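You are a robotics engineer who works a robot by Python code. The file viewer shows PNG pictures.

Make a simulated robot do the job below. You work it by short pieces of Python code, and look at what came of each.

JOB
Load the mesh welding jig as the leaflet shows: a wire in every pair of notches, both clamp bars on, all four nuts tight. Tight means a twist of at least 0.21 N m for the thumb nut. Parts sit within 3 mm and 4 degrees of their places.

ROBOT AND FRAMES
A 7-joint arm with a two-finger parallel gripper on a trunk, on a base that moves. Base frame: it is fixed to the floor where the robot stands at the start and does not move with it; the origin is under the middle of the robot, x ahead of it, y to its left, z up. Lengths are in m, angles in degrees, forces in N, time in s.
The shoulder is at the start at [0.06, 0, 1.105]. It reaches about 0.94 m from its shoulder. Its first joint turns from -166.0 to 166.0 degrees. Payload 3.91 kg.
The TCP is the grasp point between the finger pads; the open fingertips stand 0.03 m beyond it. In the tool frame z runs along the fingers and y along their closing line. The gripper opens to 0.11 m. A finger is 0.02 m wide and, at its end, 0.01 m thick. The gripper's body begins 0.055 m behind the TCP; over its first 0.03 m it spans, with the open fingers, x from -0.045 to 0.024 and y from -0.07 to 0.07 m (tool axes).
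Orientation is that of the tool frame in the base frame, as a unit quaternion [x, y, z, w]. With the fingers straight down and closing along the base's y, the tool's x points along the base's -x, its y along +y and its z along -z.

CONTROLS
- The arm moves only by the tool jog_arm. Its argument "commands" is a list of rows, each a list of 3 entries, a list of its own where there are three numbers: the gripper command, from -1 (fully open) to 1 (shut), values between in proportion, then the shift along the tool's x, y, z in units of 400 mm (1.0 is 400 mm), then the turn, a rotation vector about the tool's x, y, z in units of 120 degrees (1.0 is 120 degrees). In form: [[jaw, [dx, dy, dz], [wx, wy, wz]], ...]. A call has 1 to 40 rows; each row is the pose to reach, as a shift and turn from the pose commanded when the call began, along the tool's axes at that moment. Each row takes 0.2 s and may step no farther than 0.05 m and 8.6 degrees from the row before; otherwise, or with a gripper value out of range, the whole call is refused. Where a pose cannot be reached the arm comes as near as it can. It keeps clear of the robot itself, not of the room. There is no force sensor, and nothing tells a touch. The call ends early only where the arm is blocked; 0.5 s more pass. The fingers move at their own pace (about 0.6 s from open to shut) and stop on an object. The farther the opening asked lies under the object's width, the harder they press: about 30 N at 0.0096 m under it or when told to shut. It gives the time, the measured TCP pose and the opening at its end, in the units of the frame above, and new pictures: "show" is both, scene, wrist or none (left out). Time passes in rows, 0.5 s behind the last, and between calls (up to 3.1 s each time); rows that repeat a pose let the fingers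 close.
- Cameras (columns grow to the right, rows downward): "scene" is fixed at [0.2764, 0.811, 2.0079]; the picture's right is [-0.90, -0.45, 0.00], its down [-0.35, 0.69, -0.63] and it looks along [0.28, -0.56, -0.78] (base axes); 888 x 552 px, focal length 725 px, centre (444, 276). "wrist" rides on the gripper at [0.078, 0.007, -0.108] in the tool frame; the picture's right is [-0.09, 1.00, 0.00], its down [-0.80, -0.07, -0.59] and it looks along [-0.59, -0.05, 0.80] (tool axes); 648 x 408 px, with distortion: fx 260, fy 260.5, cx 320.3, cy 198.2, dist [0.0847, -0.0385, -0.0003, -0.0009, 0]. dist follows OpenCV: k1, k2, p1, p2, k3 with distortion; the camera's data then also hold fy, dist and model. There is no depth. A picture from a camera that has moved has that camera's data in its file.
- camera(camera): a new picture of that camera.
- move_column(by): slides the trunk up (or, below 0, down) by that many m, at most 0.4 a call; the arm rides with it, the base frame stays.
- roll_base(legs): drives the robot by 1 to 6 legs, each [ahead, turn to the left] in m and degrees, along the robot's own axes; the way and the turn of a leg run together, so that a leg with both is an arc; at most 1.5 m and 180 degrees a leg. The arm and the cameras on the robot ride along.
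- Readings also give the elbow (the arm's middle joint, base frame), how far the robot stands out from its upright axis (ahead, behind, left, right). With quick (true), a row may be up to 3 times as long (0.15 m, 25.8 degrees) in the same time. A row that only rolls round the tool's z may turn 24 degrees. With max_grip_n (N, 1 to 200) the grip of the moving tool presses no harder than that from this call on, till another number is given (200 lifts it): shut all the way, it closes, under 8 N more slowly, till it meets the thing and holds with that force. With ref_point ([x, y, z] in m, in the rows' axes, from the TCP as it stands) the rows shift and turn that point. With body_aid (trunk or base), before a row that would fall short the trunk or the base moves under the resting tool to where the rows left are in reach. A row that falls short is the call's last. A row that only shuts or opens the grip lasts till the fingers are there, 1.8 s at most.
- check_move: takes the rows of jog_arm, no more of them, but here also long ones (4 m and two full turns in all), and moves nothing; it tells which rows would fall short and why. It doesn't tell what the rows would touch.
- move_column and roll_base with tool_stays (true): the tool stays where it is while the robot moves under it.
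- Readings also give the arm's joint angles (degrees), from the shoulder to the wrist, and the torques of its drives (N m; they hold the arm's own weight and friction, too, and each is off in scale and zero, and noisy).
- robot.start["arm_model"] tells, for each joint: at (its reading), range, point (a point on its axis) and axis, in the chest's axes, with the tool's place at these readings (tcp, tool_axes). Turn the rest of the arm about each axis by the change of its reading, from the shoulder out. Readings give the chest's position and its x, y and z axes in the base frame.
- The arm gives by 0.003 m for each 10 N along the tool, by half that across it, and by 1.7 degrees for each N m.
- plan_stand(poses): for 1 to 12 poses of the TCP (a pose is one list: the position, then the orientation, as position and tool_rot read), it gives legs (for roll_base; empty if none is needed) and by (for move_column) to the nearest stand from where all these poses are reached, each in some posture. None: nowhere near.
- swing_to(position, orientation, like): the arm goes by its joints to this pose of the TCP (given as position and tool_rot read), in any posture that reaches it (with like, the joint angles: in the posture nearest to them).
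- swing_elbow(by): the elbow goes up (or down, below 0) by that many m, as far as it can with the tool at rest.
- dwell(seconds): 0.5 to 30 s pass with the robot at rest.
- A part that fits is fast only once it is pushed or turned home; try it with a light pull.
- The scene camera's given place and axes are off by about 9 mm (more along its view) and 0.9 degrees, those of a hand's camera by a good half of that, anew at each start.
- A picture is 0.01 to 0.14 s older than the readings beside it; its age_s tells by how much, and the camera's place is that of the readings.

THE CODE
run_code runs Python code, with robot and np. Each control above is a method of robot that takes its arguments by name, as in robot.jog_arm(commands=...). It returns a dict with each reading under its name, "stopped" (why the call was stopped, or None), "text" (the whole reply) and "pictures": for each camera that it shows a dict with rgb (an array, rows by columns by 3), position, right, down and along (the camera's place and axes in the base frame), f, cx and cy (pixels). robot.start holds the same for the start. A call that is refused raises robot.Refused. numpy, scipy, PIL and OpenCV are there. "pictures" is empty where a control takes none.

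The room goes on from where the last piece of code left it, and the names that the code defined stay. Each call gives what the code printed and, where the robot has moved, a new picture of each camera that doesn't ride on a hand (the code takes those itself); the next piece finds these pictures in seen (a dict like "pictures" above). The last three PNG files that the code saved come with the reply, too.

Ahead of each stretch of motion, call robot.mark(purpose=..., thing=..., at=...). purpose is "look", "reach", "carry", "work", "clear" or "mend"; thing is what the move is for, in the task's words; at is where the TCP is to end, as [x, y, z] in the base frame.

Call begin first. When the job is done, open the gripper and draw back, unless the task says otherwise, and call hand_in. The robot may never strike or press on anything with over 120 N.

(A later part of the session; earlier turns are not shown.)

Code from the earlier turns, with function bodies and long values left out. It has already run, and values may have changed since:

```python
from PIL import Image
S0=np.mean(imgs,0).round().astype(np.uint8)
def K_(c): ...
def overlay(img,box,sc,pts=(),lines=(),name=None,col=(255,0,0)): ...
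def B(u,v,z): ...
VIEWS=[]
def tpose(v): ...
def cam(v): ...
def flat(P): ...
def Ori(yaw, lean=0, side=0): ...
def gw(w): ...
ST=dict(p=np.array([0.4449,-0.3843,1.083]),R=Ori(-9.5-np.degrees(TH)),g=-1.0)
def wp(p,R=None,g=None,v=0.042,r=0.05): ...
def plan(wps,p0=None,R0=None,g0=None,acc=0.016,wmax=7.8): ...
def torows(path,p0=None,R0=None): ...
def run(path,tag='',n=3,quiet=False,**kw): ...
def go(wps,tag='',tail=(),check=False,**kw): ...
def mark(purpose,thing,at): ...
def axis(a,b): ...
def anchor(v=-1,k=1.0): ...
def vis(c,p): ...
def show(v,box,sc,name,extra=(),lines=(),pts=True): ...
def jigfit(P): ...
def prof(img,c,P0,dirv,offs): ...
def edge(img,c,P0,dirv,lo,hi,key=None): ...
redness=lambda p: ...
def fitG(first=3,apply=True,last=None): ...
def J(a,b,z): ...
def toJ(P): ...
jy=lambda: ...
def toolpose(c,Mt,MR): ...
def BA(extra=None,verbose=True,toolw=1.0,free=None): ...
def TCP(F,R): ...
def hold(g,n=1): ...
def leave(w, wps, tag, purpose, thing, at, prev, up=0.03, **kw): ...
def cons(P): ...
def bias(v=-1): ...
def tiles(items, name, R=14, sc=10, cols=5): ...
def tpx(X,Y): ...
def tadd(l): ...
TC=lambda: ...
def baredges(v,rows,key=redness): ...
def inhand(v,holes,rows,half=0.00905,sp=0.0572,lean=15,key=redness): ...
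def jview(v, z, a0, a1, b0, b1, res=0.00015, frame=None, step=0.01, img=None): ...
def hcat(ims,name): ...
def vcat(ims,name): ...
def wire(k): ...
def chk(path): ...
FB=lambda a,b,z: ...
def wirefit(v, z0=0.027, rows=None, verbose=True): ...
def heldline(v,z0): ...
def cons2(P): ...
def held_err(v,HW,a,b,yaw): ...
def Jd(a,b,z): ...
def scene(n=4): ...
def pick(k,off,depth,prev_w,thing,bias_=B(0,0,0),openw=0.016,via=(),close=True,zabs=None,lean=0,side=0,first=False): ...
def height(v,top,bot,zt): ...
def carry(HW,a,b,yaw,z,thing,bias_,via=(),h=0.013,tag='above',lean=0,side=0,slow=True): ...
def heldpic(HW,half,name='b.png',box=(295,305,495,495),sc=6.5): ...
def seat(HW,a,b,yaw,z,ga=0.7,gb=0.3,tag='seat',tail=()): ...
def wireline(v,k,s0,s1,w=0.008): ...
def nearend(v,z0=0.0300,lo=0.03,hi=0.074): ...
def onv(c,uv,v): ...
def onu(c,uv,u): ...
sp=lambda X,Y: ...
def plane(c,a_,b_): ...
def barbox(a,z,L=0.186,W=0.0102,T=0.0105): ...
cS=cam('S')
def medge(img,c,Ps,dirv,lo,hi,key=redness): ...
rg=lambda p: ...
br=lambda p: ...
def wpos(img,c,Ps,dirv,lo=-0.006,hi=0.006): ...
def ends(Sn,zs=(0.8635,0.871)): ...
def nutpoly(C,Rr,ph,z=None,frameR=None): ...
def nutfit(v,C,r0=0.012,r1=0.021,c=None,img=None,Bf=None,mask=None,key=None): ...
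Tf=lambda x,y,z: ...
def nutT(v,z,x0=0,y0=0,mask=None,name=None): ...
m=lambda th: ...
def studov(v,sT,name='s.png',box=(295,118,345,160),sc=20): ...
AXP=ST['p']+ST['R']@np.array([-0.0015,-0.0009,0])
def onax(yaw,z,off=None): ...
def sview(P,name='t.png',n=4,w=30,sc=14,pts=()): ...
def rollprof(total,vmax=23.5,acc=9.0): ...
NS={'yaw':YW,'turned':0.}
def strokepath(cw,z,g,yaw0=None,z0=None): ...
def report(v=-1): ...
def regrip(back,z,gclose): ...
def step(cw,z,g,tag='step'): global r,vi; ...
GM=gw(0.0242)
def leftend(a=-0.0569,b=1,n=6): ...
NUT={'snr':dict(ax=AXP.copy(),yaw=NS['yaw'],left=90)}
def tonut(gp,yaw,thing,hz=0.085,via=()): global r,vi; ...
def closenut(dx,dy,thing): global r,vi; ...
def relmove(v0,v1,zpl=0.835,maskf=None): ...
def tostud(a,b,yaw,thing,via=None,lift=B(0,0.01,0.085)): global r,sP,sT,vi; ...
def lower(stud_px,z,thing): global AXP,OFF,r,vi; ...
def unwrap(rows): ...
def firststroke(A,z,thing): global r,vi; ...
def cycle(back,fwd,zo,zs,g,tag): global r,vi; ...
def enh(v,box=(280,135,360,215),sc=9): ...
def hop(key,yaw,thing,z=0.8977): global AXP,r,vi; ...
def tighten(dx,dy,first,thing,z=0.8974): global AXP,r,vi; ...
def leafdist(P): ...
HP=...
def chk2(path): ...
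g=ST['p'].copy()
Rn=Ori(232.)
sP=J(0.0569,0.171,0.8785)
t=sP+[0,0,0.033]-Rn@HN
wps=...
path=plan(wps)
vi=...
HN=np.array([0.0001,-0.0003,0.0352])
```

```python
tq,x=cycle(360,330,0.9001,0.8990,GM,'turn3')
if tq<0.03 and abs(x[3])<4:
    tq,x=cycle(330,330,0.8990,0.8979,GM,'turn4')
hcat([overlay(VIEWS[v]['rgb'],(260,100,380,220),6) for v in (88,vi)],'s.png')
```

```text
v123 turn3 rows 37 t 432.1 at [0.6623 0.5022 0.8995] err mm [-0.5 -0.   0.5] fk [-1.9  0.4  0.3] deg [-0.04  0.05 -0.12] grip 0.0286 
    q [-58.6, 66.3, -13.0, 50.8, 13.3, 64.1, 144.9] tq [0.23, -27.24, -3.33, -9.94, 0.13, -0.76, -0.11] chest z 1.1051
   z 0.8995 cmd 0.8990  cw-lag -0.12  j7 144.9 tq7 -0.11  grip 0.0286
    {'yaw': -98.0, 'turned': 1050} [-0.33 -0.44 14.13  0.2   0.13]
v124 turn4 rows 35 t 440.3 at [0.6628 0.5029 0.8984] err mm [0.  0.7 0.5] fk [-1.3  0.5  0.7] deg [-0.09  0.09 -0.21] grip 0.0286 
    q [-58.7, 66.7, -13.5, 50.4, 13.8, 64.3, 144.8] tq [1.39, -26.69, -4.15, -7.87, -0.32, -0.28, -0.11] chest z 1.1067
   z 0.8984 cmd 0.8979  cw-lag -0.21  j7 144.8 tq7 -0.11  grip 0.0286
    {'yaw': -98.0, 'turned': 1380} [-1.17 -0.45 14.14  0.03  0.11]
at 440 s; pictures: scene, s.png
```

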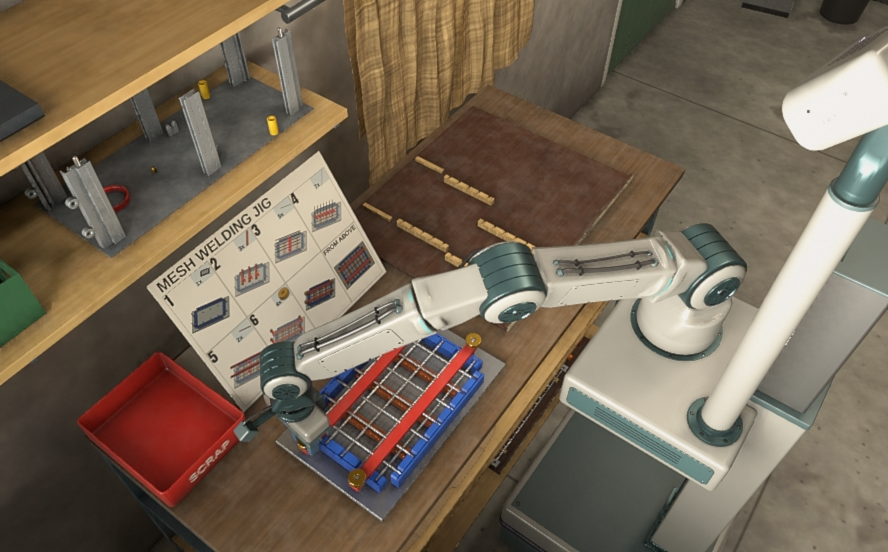

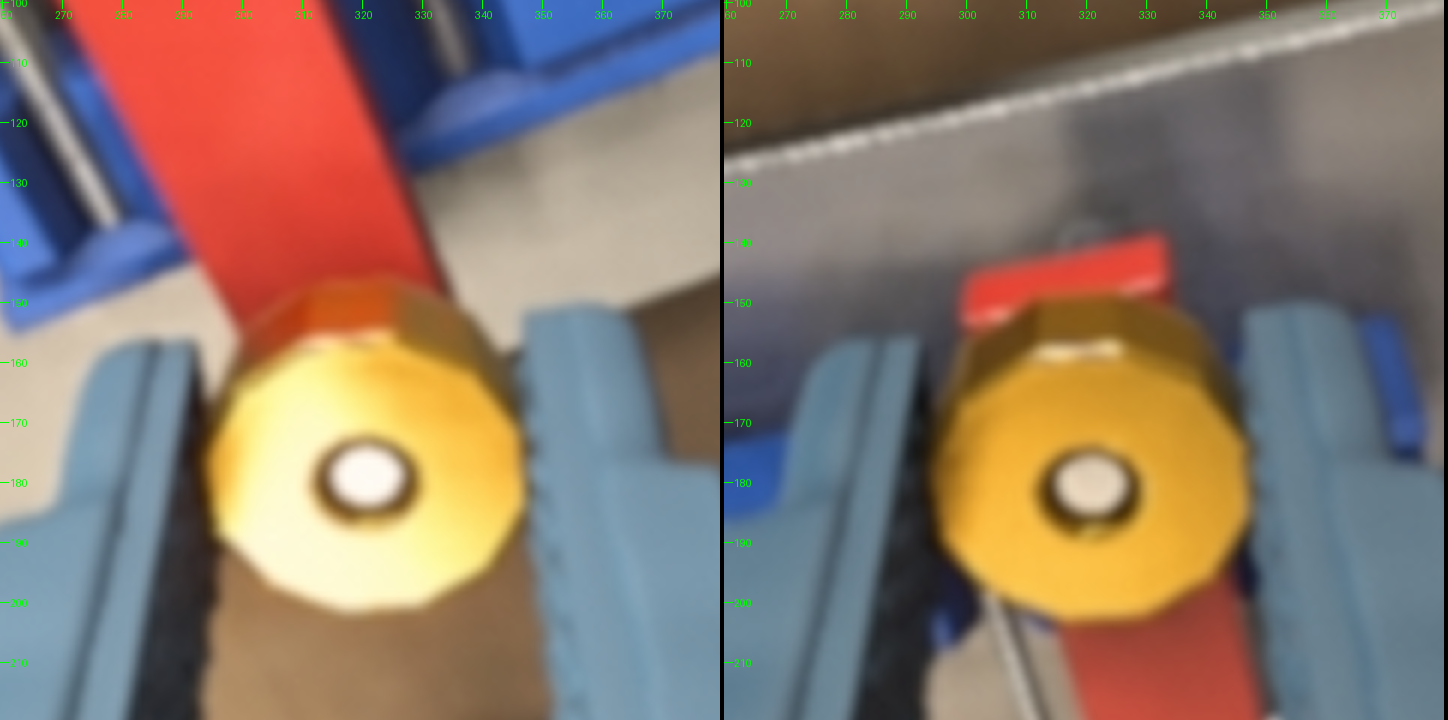

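```python
tq,x=cycle(150,75,0.8980,0.8978,1.0,'tightFL')
for k in range(7):
    if tq>0.19 or x[3]<-5: break
    tq,x=step(9 if tq>-0.02 else 14,0.8978,1.0)
hcat([enh(vi-1),enh(vi)],'s.png'); print(NS)
```

```text
v125 tightFL rows 18 t 445.1 at [0.6628 0.5025 0.8993] err mm [0.  0.3 1.5] fk [-1.   0.3  2.6] deg [-0.06  0.01  0.08] grip 0.0286 
    q [-53.4, 65.8, -0.4, 50.7, 0.4, 63.5, 75.3] tq [-0.34, -24.17, -1.1, -6.6, 0.27, 0.73, 0.11] chest z 1.1067
   z 0.8993 cmd 0.8978  cw-lag 0.08  j7 75.3 tq7 0.11  grip 0.0286
    {'yaw': -23.0, 'turned': 1455} [ 1.18  0.05 14.62  0.16  0.09]
v126 turned 1464 [ 1.28  0.05 14.63  0.38  0.12]   z 0.8988 cmd 0.8978  cw-lag 0.09  j7 83.5 tq7 0.18  grip 0.0286
v127 turned 1473 [ 0.94  0.01 14.64 -0.93  0.2 ]   z 0.8987 cmd 0.8978  cw-lag 0.82  j7 91.1 tq7 0.33  grip 0.0287
{'yaw': -41.0, 'turned': 1473}
at 447 s; pictures: scene, s.png
```

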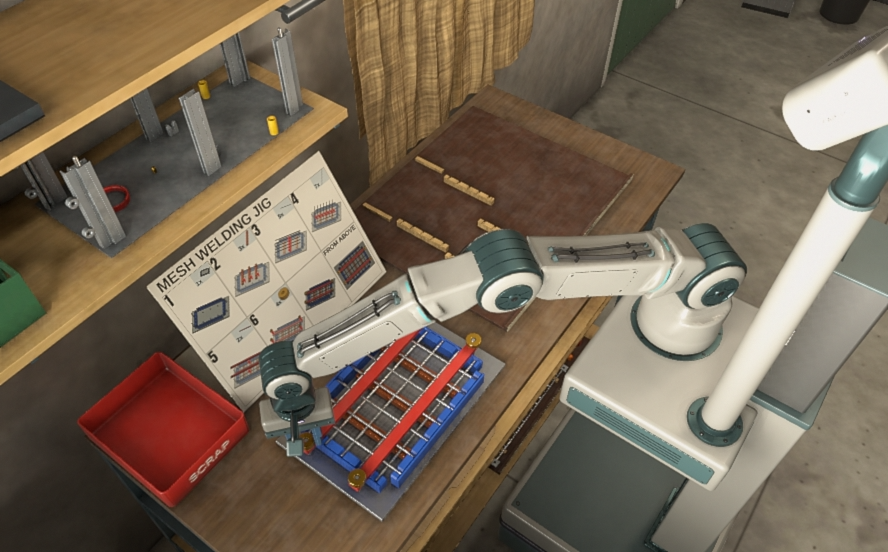

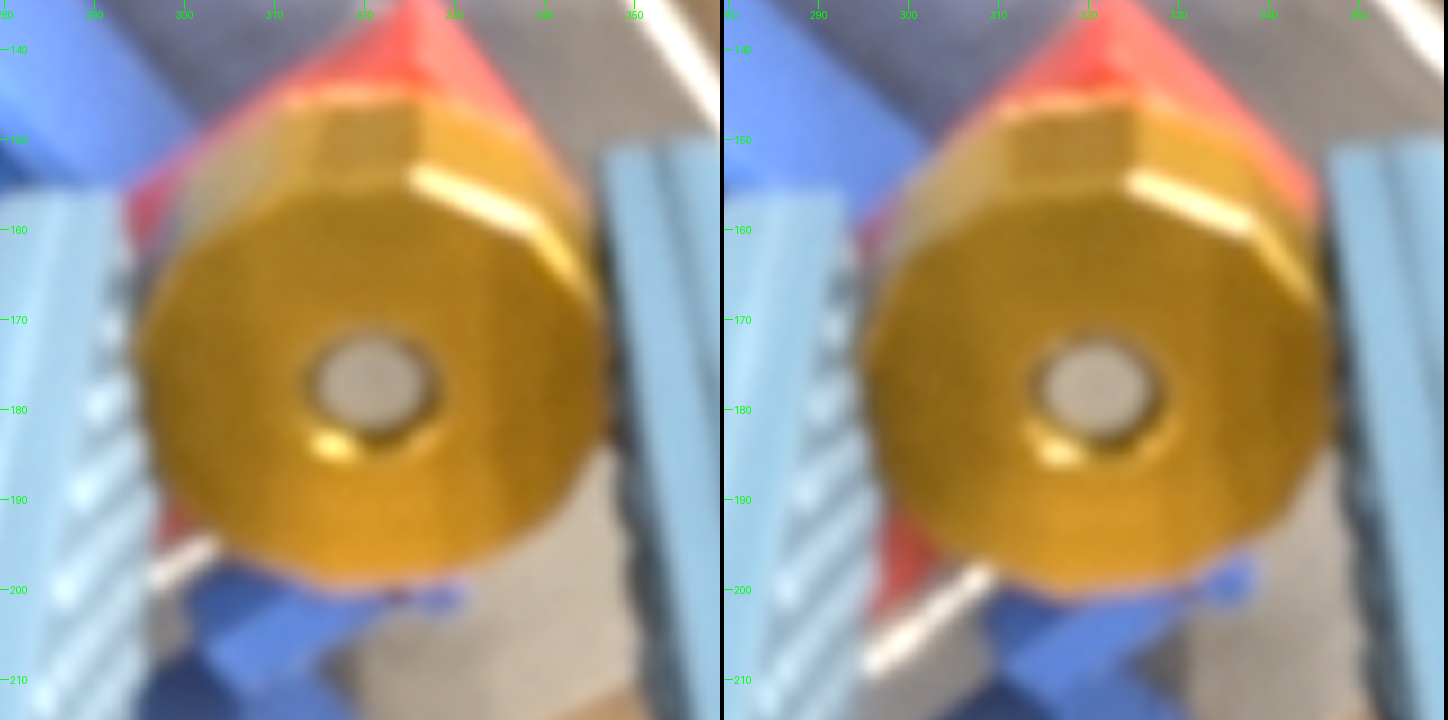

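```python
NUT['sfl']=dict(ax=AXP.copy(),yaw=NS['yaw']+1,tq=0.43)
hop('sfr',-40.,'third thumb nut')
```

```text
v128 atNut2 rows 16 t 450.4 at [0.661  0.1598 0.8989] err mm [ 1.1 -0.2  1.2] fk [-0.2 -0.3  1.5] deg [ 0.03  0.11 -0.09] grip 0.0443 
    q [-28.6, 37.0, -2.1, 112.9, 2.7, 30.2, 64.1] tq [0.67, -17.28, -1.72, -4.7, -0.12, 0.08, -0.11] chest z 1.1072
[ 1.55  0.32 14.46  1.26  0.16]
at 450 s; pictures: scene, s.png
```

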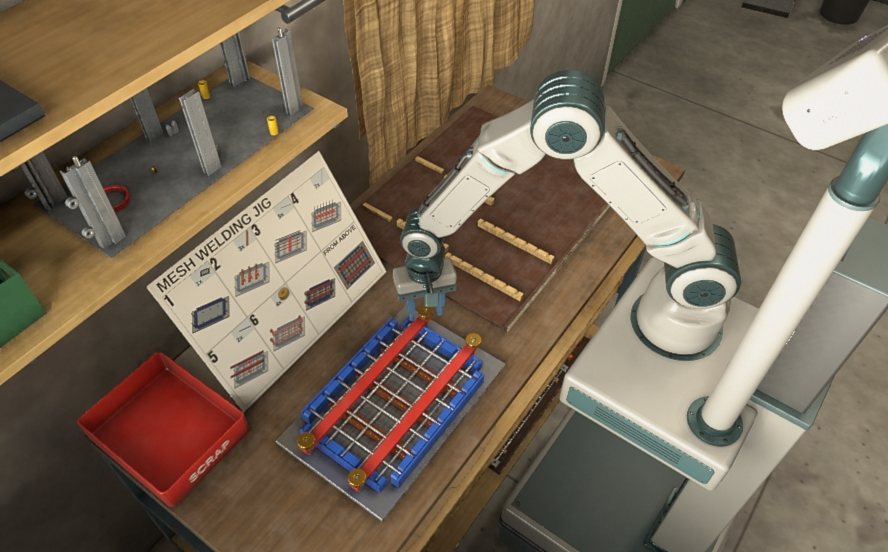

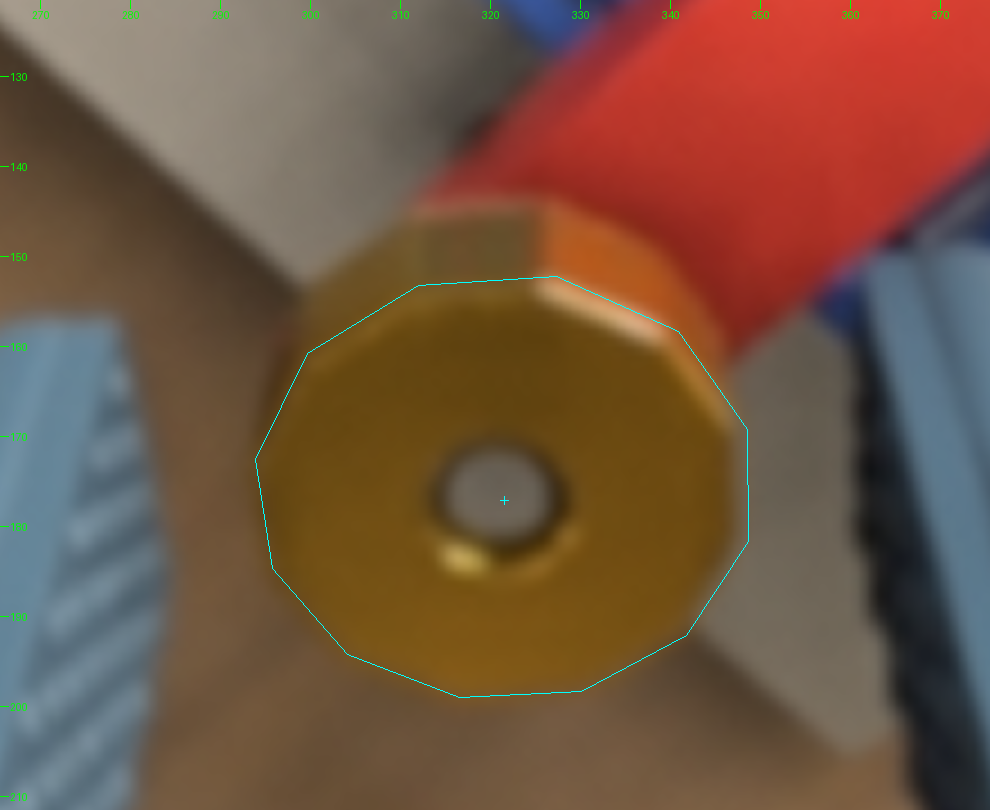

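```python
tq=tighten(0.0009,0.0,22,'third thumb nut'); x=nutT(vi,0.0183,mask=m)
for k in range(7):
    if tq>0.22 or x[3]<-5: break
    tq,x=step(8 if tq>-0.02 else 14,0.8974,1.0)
hcat([enh(vi-1),enh(vi)],'s.png'); print(NS)
```

```text
v129 tight rows 5 t 452.2 at [0.6601 0.1608 0.8991] err mm [0.9 0.2 1.7] fk [-0.4  0.3  1.7] deg [0.06 0.01 0.47] grip 0.0284 
    q [-33.2, 37.2, -7.6, 113.0, 9.3, 30.3, 80.0] tq [0.24, -16.27, -2.38, -4.58, 0.16, 0.25, 0.17] chest z 1.1072
   z 0.8991 cmd 0.8974  cw-lag 0.47  j7 80.0 tq7 0.17  grip 0.0284
[-0.07  0.13 14.55 -1.78  0.2 ]
v130 turned 30 [ 0.21 -0.31 14.47 -0.83  0.25]   z 0.8990 cmd 0.8974  cw-lag 0.79  j7 85.7 tq7 0.35  grip 0.0285
{'yaw': -70.0, 'turned': 30}
at 453 s; pictures: scene, s.png
```

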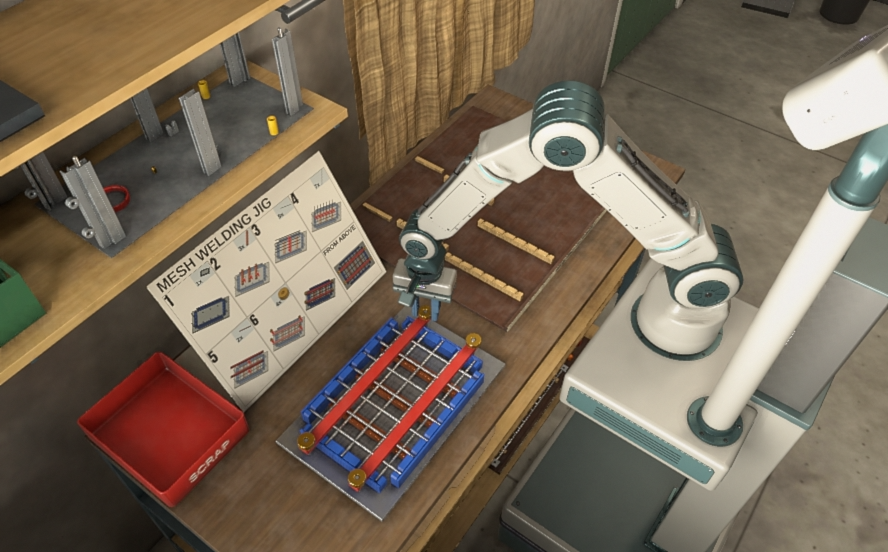

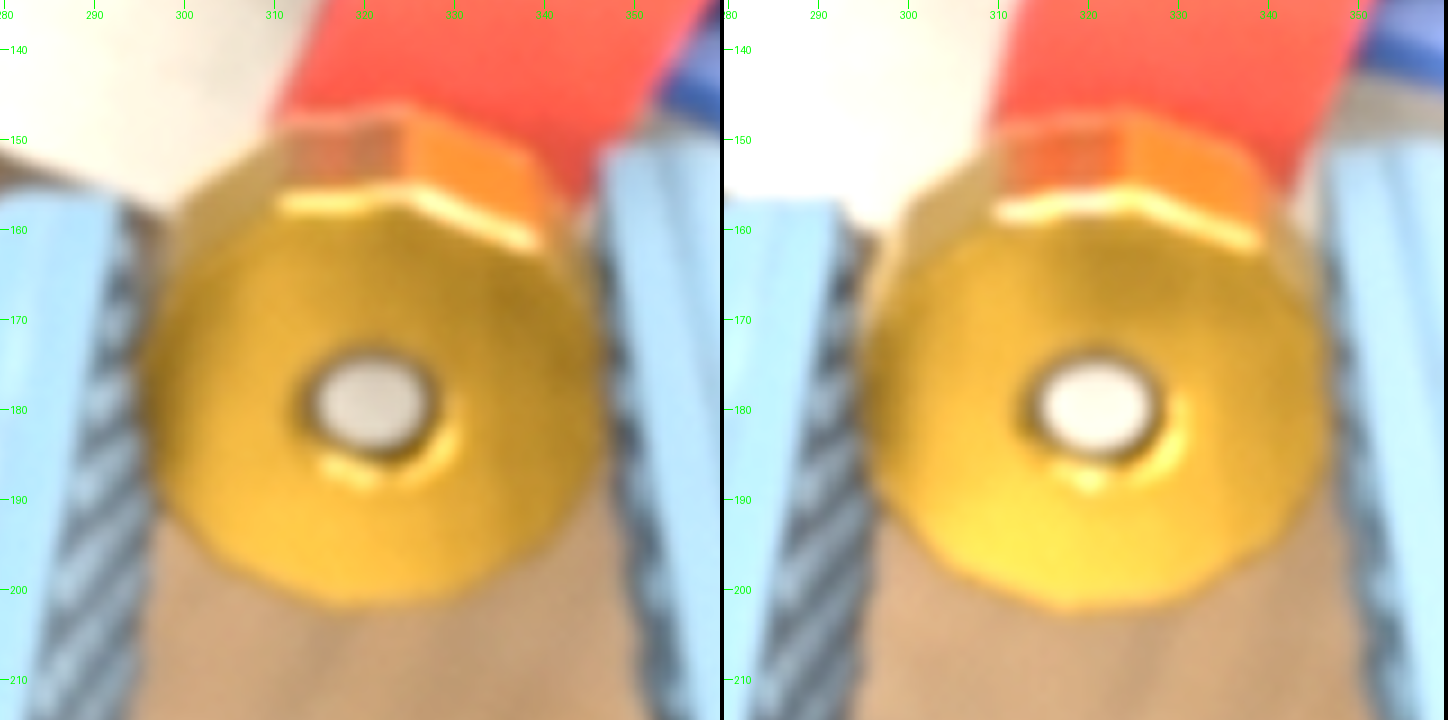

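```python
p0=ST['p'].copy(); t=B(0.60,0.03,1.06)
mark('clear','third thumb nut',t)
path=[(p0,ST['R'],gw(0.046))]+plan([wp(p0+[0,0,0.02],g=gw(0.046),v=0.016,r=0.006),wp(p0+B(-0.005,-0.01,0.08),g=-1.0,r=0.05),wp(t,g=-1.0)],g0=gw(0.046))
if chk(path): r=run(path,'clear')
Sn=scene(12)
overlay(Sn,(270,295,515,525),5,name='s.png')
hcat([jview('S',0.851,-0.125,0.125,-0.195,0.195,res=0.0003,img=Sn,step=0.019)],'t.png')
```

```text
v131 clear rows 11 t 455.5 at [0.6    0.0302 1.0609] err mm [-0.   0.2  0.9] fk [-1.3  0.6  2.3] deg [ 0.15 -0.06 -0.14] grip 0.11 
    q [-29.9, 7.5, -18.2, 126.1, 3.4, 46.7, 79.1] tq [-0.06, -8.57, -1.98, -6.4, -0.25, 0.21, -0.06] chest z 1.1072
at 456 s; pictures: scene, s.png, t.png
```

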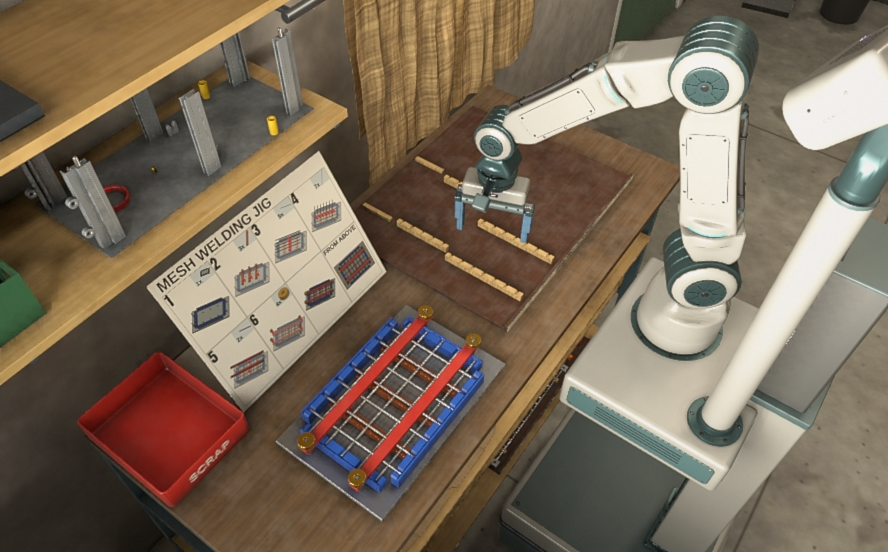

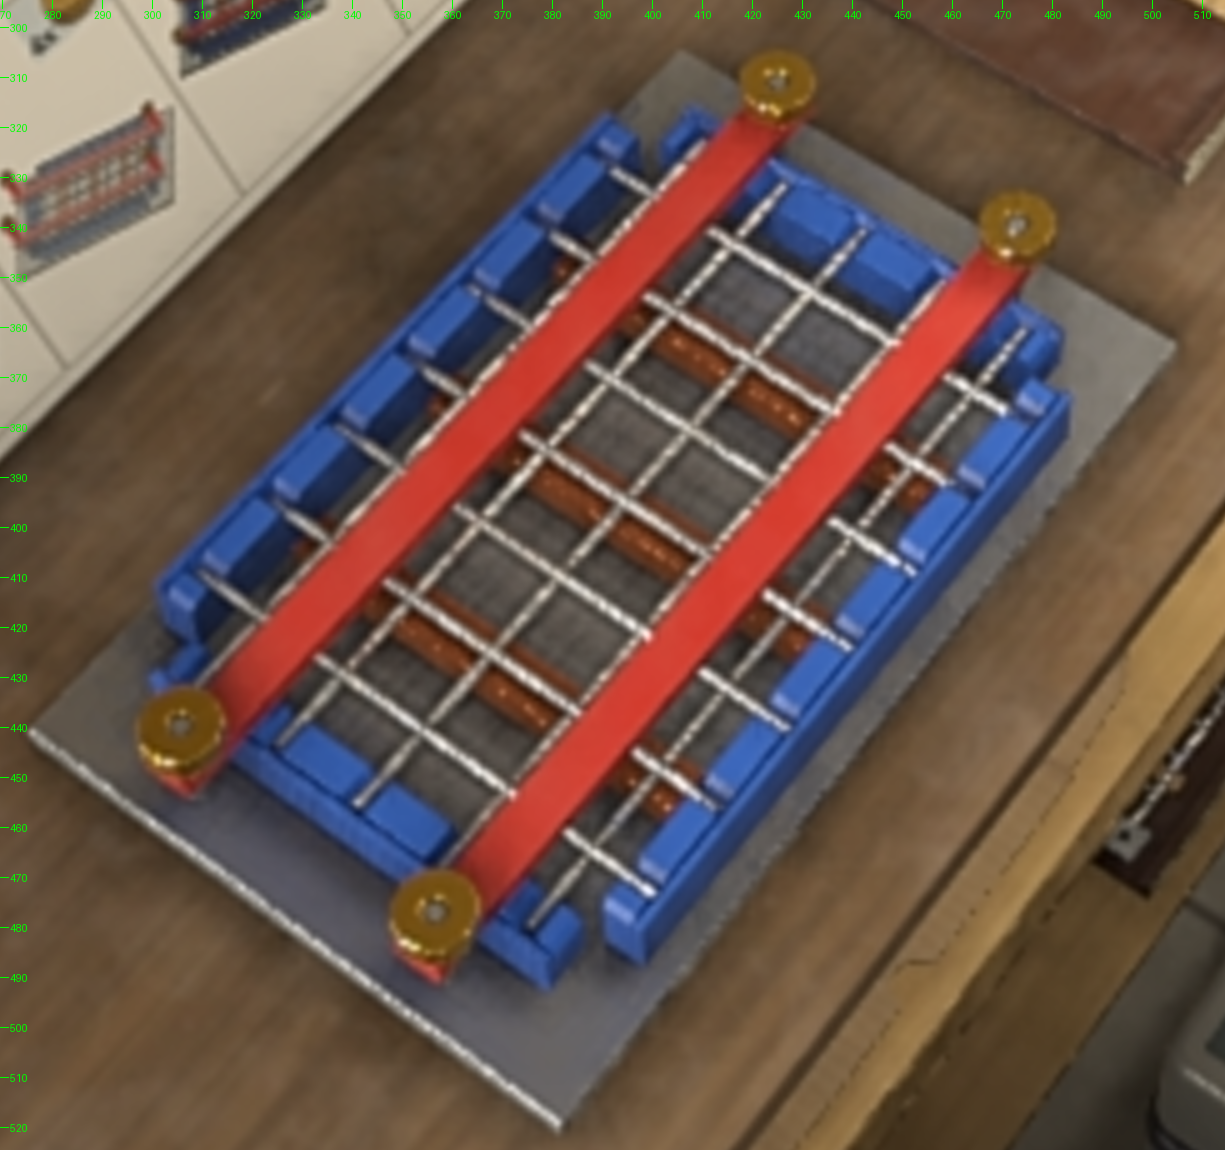

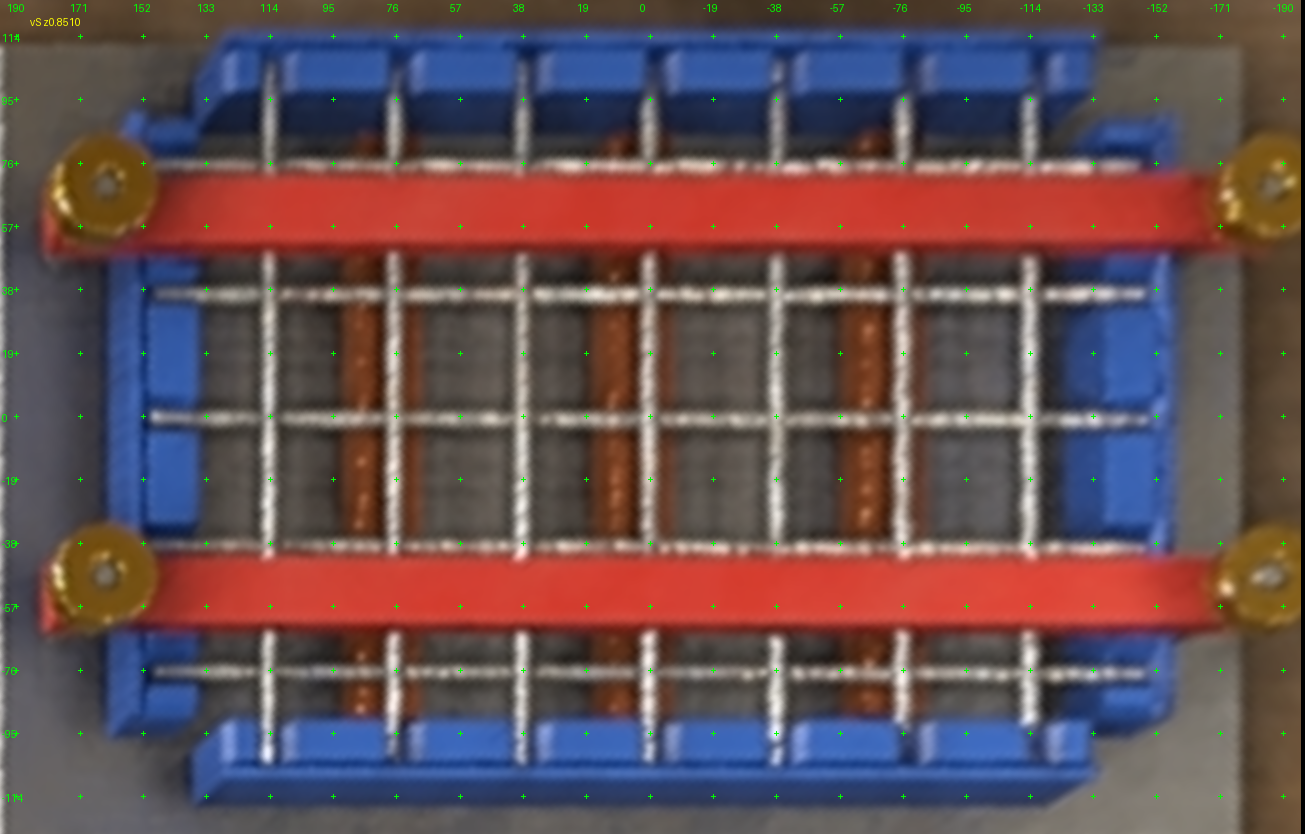

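```python
for k in range(-3,4):
    b=0.0381*k; print('cross',k,[round(1e3*wpos(Sn,cS,[J(a,b,0.8515) for a in np.arange(a0-0.003,a0+0.0031,0.001)],Jd(0,1,0)),1) for a0 in (-0.086,-0.02,0.02,0.086)])
for k in range(-2,3):
    a=0.0381*k; print('long',k,[round(1e3*wpos(Sn,cS,[J(a,b,0.848) for b in np.arange(b0-0.004,b0+0.0041,0.001)],Jd(1,0,0),-0.003,0.005),1) for b0 in (-0.128,-0.02,0.02,0.128)])
for a in (0.0569,-0.0569):
    print('bar',a,[round(1e3*medge(Sn,cS,[J(a,bb,0.8635) for bb in np.arange(b-0.008,b+0.008,0.001)],Jd(1,0,0),0.005,0.0185,rg)[1],1) for b in (-0.13,-0.05,0.05,0.125)])
d=np.abs(Sn.astype(float)-S0.astype(float)).mean(2)
hcat([Image.fromarray(S0),Image.fromarray(np.clip(d*4,0,255).astype(np.uint8)).convert('RGB')],'s.png')
```

```text
cross -3 [np.float64(0.9), np.float64(0.8), np.float64(0.9), np.float64(0.8)]
cross -2 [np.float64(0.9), np.float64(1.1), np.float64(0.8), np.float64(0.8)]
cross -1 [np.float64(0.6), np.float64(0.9), np.float64(0.7), np.float64(0.3)]
cross 0 [np.float64(0.8), np.float64(0.7), np.float64(0.9), np.float64(0.7)]
cross 1 [np.float64(0.9), np.float64(0.6), np.float64(0.7), np.float64(0.7)]
cross 2 [np.float64(1.1), np.float64(1.1), np.float64(1.1), np.float64(0.9)]
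cross 3 [np.float64(0.6), np.float64(0.2), np.float64(0.2), np.float64(0.2)]
long -2 [np.float64(0.2), np.float64(0.6), np.float64(0.6), np.float64(0.8)]
long -1 [np.float64(-0.6), np.float64(-0.2), np.float64(0.1), np.float64(0.6)]
long 0 [np.float64(0.2), np.float64(0.4), np.float64(0.5), np.float64(0.8)]
long 1 [np.float64(-0.0), np.float64(-0.2), np.float64(-0.1), np.float64(-0.1)]
long 2 [np.float64(-0.2), np.float64(0.1), np.float64(0.3), np.float64(0.3)]
bar 0.0569 [np.float64(10.2), np.float64(10.0), np.float64(10.1), np.float64(10.2)]
bar -0.0569 [np.float64(10.6), np.float64(10.5), np.float64(10.4), np.float64(10.8)]
at 456 s; pictures: s.png
```

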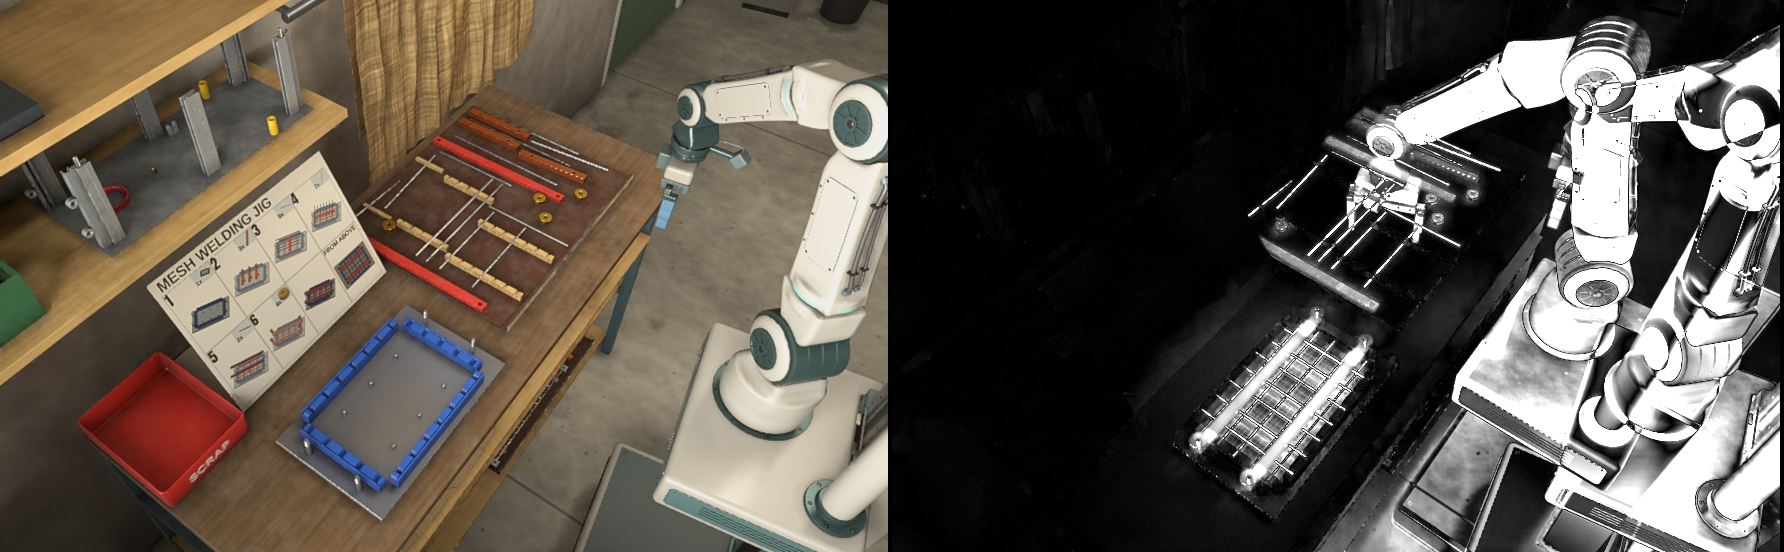

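Request:
hand_in()

```text
Handed in.
```

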